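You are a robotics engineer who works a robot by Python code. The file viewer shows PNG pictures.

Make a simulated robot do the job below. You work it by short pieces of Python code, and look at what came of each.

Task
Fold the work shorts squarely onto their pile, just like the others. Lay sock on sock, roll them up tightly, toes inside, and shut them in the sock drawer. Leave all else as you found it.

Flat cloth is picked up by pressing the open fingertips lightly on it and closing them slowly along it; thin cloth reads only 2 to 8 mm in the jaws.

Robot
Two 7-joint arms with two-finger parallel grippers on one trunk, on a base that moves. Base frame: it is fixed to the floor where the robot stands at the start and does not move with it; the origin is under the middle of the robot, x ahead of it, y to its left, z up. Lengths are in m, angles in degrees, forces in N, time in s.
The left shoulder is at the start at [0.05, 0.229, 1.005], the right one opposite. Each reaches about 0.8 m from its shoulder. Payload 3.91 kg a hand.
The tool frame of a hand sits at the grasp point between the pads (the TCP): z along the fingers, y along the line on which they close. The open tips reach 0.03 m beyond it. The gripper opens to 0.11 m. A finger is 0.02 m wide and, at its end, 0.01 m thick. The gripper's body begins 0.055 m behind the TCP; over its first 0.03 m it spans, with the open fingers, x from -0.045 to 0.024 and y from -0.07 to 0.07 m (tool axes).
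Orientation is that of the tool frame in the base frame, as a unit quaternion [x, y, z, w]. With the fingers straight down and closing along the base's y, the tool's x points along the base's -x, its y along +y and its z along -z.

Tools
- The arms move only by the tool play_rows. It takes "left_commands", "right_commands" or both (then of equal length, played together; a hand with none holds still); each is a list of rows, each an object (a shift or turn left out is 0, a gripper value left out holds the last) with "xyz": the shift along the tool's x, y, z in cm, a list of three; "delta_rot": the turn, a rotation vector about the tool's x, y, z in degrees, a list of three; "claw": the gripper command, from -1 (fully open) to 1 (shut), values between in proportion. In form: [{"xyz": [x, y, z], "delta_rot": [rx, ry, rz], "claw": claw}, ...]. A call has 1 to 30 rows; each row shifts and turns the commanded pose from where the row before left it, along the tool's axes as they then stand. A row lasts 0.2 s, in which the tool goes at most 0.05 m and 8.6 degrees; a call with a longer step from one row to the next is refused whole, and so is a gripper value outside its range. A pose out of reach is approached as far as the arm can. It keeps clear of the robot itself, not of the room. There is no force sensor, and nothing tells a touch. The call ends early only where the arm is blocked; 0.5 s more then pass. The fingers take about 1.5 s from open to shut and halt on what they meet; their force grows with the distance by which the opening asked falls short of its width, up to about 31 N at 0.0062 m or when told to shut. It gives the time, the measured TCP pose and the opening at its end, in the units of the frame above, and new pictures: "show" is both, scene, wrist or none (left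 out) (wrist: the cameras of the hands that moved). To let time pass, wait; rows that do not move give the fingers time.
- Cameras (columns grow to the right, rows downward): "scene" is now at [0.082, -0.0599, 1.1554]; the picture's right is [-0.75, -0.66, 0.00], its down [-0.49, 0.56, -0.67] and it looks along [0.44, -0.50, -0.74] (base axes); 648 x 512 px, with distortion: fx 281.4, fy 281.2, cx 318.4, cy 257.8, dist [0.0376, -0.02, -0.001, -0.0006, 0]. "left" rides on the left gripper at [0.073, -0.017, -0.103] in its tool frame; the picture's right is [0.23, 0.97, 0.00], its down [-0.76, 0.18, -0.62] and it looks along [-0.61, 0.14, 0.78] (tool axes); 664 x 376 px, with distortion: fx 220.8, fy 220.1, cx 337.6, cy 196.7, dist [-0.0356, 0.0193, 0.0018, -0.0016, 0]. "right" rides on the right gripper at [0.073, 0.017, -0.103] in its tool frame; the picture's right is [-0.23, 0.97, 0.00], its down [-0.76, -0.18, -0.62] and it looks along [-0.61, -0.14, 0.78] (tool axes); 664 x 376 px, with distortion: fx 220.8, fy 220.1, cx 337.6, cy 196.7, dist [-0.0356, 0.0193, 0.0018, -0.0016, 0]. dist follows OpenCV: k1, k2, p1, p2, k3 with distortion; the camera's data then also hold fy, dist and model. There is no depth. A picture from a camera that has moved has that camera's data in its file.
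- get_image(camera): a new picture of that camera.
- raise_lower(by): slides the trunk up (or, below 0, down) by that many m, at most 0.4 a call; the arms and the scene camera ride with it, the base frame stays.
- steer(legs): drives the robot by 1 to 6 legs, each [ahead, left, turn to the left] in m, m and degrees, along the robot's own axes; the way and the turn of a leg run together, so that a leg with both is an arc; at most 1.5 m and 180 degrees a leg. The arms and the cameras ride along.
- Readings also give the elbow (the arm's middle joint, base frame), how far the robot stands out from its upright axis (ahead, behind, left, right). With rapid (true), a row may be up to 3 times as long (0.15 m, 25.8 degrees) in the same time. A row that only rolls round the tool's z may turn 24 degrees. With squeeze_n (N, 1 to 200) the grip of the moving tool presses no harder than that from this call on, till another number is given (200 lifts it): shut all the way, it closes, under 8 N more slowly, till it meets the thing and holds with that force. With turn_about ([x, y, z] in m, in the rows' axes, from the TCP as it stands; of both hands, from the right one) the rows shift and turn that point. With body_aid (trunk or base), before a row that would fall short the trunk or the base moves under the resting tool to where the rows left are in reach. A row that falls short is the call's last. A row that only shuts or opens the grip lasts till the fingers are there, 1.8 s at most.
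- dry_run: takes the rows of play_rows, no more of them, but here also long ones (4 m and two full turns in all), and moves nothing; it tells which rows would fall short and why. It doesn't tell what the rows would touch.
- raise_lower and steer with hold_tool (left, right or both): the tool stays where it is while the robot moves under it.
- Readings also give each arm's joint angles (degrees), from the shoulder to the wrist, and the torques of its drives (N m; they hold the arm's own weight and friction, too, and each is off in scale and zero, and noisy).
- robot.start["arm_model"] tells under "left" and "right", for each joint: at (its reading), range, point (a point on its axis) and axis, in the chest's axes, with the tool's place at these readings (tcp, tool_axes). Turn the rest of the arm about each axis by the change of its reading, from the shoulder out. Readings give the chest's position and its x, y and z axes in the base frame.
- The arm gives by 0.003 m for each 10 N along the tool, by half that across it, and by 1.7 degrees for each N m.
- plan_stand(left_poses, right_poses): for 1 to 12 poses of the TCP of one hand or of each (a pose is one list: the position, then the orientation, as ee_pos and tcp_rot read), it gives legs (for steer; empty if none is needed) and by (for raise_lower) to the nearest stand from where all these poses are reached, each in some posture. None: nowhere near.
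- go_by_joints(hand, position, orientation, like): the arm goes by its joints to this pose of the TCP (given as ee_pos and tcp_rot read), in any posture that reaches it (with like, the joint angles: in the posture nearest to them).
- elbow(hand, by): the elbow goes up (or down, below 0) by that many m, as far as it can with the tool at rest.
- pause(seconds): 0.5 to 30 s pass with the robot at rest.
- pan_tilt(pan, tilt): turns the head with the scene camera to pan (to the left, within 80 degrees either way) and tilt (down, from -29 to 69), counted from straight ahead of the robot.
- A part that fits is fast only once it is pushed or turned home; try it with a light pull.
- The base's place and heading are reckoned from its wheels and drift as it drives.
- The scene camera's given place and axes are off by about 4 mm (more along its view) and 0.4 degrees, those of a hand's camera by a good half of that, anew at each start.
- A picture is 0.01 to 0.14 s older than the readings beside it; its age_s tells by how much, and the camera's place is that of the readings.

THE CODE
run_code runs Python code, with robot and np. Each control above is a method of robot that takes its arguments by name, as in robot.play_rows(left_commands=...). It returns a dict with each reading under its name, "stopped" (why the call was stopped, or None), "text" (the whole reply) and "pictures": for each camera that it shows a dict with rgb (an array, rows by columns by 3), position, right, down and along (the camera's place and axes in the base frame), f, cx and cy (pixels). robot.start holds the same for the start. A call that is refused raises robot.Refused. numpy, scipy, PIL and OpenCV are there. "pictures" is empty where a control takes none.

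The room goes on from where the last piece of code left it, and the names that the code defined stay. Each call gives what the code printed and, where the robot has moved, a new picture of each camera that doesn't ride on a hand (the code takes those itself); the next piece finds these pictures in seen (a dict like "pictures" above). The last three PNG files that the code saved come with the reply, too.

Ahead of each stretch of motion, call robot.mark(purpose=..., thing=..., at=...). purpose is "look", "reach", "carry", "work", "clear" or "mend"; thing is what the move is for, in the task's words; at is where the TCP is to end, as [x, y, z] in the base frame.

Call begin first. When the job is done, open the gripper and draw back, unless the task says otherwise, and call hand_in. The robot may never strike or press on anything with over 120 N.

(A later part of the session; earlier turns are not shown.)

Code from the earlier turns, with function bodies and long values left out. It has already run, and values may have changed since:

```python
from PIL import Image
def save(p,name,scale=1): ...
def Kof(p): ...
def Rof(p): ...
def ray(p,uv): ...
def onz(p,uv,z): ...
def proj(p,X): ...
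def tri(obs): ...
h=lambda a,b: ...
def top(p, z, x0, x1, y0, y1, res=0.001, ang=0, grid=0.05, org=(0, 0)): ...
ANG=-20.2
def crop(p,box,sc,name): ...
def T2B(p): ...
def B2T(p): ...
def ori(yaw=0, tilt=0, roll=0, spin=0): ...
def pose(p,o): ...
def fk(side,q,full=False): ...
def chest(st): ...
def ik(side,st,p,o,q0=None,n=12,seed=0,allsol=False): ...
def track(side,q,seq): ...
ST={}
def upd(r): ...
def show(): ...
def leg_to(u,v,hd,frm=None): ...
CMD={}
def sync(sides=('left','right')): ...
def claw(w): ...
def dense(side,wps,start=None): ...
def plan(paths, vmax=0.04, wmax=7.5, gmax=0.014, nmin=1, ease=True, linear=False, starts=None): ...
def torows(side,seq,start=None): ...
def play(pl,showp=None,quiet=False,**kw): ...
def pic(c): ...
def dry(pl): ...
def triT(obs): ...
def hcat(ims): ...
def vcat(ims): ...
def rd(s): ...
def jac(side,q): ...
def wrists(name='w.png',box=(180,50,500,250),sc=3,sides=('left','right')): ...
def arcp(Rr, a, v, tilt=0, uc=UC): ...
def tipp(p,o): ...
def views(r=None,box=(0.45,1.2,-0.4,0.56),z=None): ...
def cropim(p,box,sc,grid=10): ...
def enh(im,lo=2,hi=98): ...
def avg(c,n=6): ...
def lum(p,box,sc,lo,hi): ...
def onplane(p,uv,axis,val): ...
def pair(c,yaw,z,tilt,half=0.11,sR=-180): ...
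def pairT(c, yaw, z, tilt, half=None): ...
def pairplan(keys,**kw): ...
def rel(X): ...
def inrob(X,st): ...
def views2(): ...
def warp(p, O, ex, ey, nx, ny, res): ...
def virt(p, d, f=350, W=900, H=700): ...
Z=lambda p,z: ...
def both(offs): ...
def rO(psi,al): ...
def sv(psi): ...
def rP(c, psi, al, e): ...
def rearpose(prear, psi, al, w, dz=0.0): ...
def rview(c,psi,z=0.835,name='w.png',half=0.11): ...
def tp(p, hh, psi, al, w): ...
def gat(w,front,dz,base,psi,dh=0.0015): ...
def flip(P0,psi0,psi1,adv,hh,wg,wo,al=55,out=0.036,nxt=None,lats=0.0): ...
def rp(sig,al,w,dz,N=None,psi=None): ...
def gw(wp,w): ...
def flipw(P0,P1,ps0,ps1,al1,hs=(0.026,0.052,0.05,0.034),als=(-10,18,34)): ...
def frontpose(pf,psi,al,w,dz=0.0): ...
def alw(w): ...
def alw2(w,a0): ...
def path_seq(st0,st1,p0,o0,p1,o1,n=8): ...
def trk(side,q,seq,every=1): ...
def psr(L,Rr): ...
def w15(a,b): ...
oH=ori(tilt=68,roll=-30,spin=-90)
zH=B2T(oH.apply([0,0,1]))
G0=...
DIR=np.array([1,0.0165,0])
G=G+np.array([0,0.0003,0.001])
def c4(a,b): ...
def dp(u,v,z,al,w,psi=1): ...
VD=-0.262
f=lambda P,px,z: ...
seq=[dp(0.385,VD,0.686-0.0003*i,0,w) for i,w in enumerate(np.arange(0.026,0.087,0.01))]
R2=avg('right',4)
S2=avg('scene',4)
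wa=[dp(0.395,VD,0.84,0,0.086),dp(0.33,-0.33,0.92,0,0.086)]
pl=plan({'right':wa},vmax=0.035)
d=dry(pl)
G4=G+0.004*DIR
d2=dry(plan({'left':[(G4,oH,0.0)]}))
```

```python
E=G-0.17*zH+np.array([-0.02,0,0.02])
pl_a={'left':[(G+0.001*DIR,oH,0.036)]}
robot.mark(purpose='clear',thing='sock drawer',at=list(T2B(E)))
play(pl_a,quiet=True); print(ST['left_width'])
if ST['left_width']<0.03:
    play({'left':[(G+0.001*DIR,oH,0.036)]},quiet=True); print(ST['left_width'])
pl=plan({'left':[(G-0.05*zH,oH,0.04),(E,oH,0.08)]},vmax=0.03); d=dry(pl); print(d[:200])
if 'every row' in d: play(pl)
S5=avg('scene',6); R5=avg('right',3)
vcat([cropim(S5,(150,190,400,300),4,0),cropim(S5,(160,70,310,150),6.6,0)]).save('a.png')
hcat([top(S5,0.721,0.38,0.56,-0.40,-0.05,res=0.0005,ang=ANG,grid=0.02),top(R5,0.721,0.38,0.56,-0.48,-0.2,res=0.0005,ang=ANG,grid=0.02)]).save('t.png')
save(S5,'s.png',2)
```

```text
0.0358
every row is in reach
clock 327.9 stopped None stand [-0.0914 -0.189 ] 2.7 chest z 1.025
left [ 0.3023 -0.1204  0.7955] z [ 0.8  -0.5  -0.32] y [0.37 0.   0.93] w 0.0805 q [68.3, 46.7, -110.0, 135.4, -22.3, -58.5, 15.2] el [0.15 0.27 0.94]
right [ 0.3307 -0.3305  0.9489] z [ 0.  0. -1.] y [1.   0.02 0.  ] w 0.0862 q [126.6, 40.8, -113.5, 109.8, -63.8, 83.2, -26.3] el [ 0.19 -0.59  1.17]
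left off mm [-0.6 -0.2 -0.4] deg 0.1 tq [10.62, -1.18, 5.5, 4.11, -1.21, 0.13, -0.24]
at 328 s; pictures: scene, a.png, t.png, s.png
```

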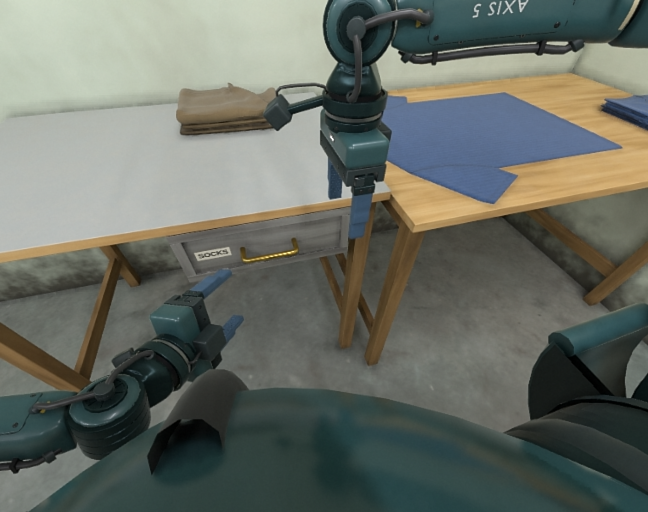

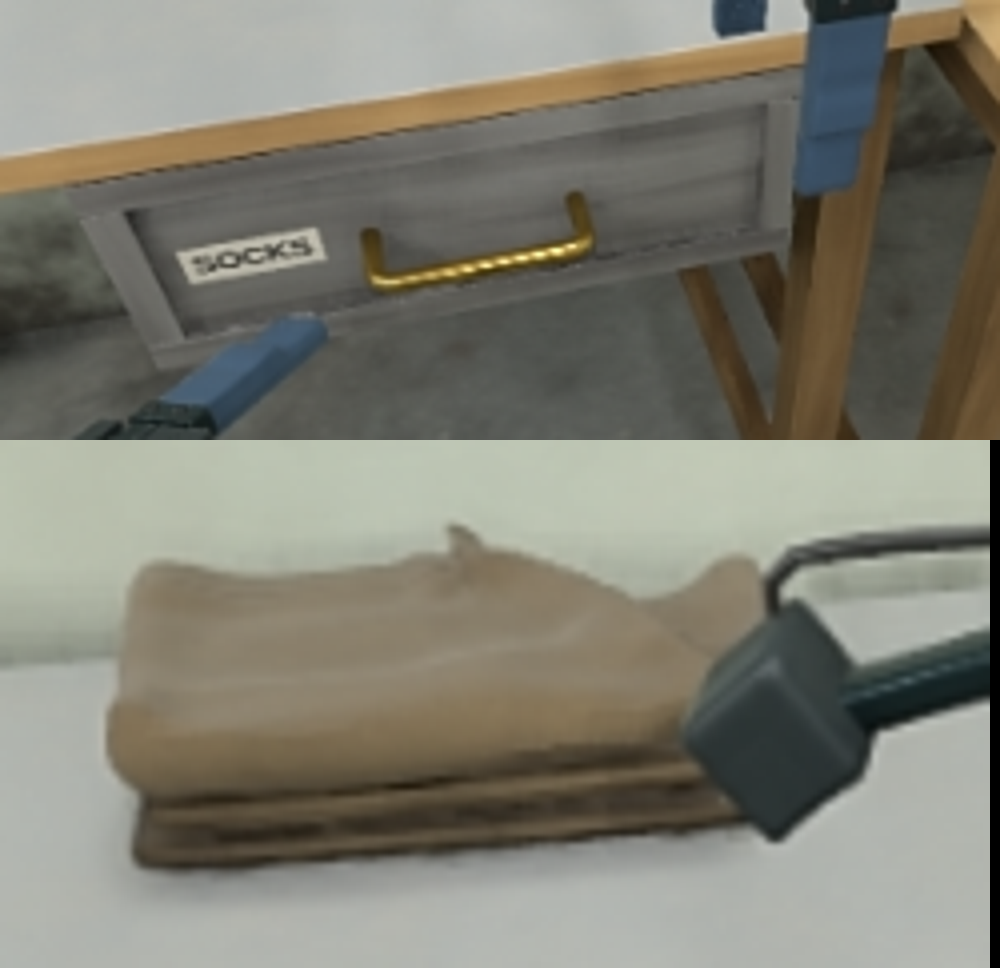

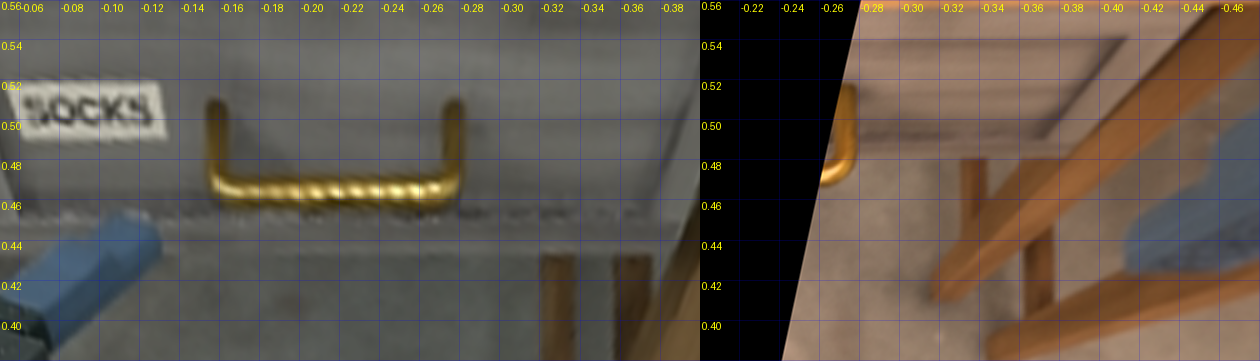

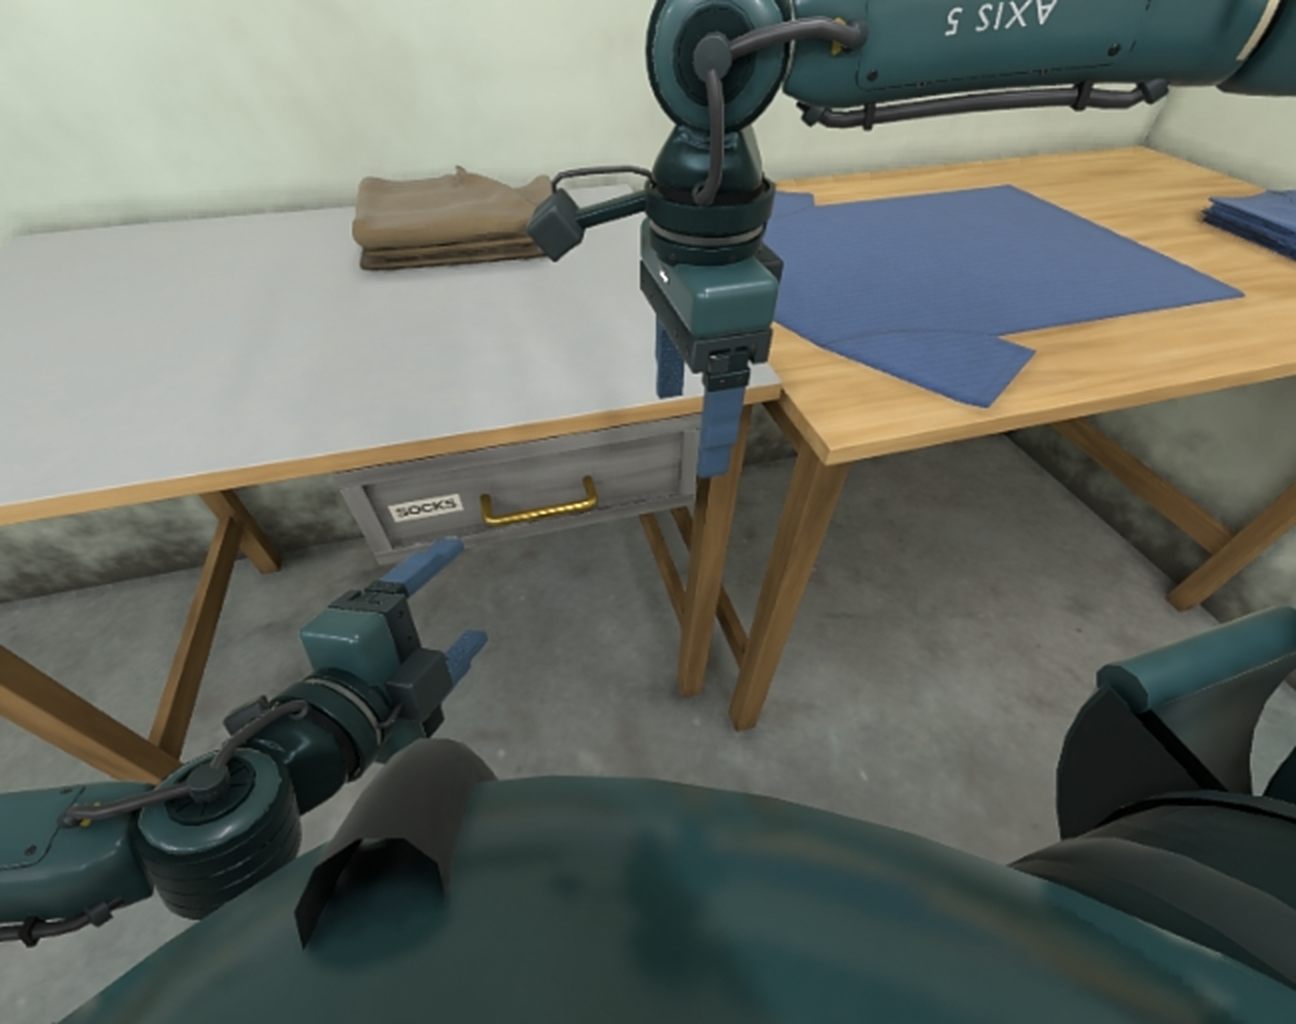

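Request:
hand_in()

```text
Handed in.
```

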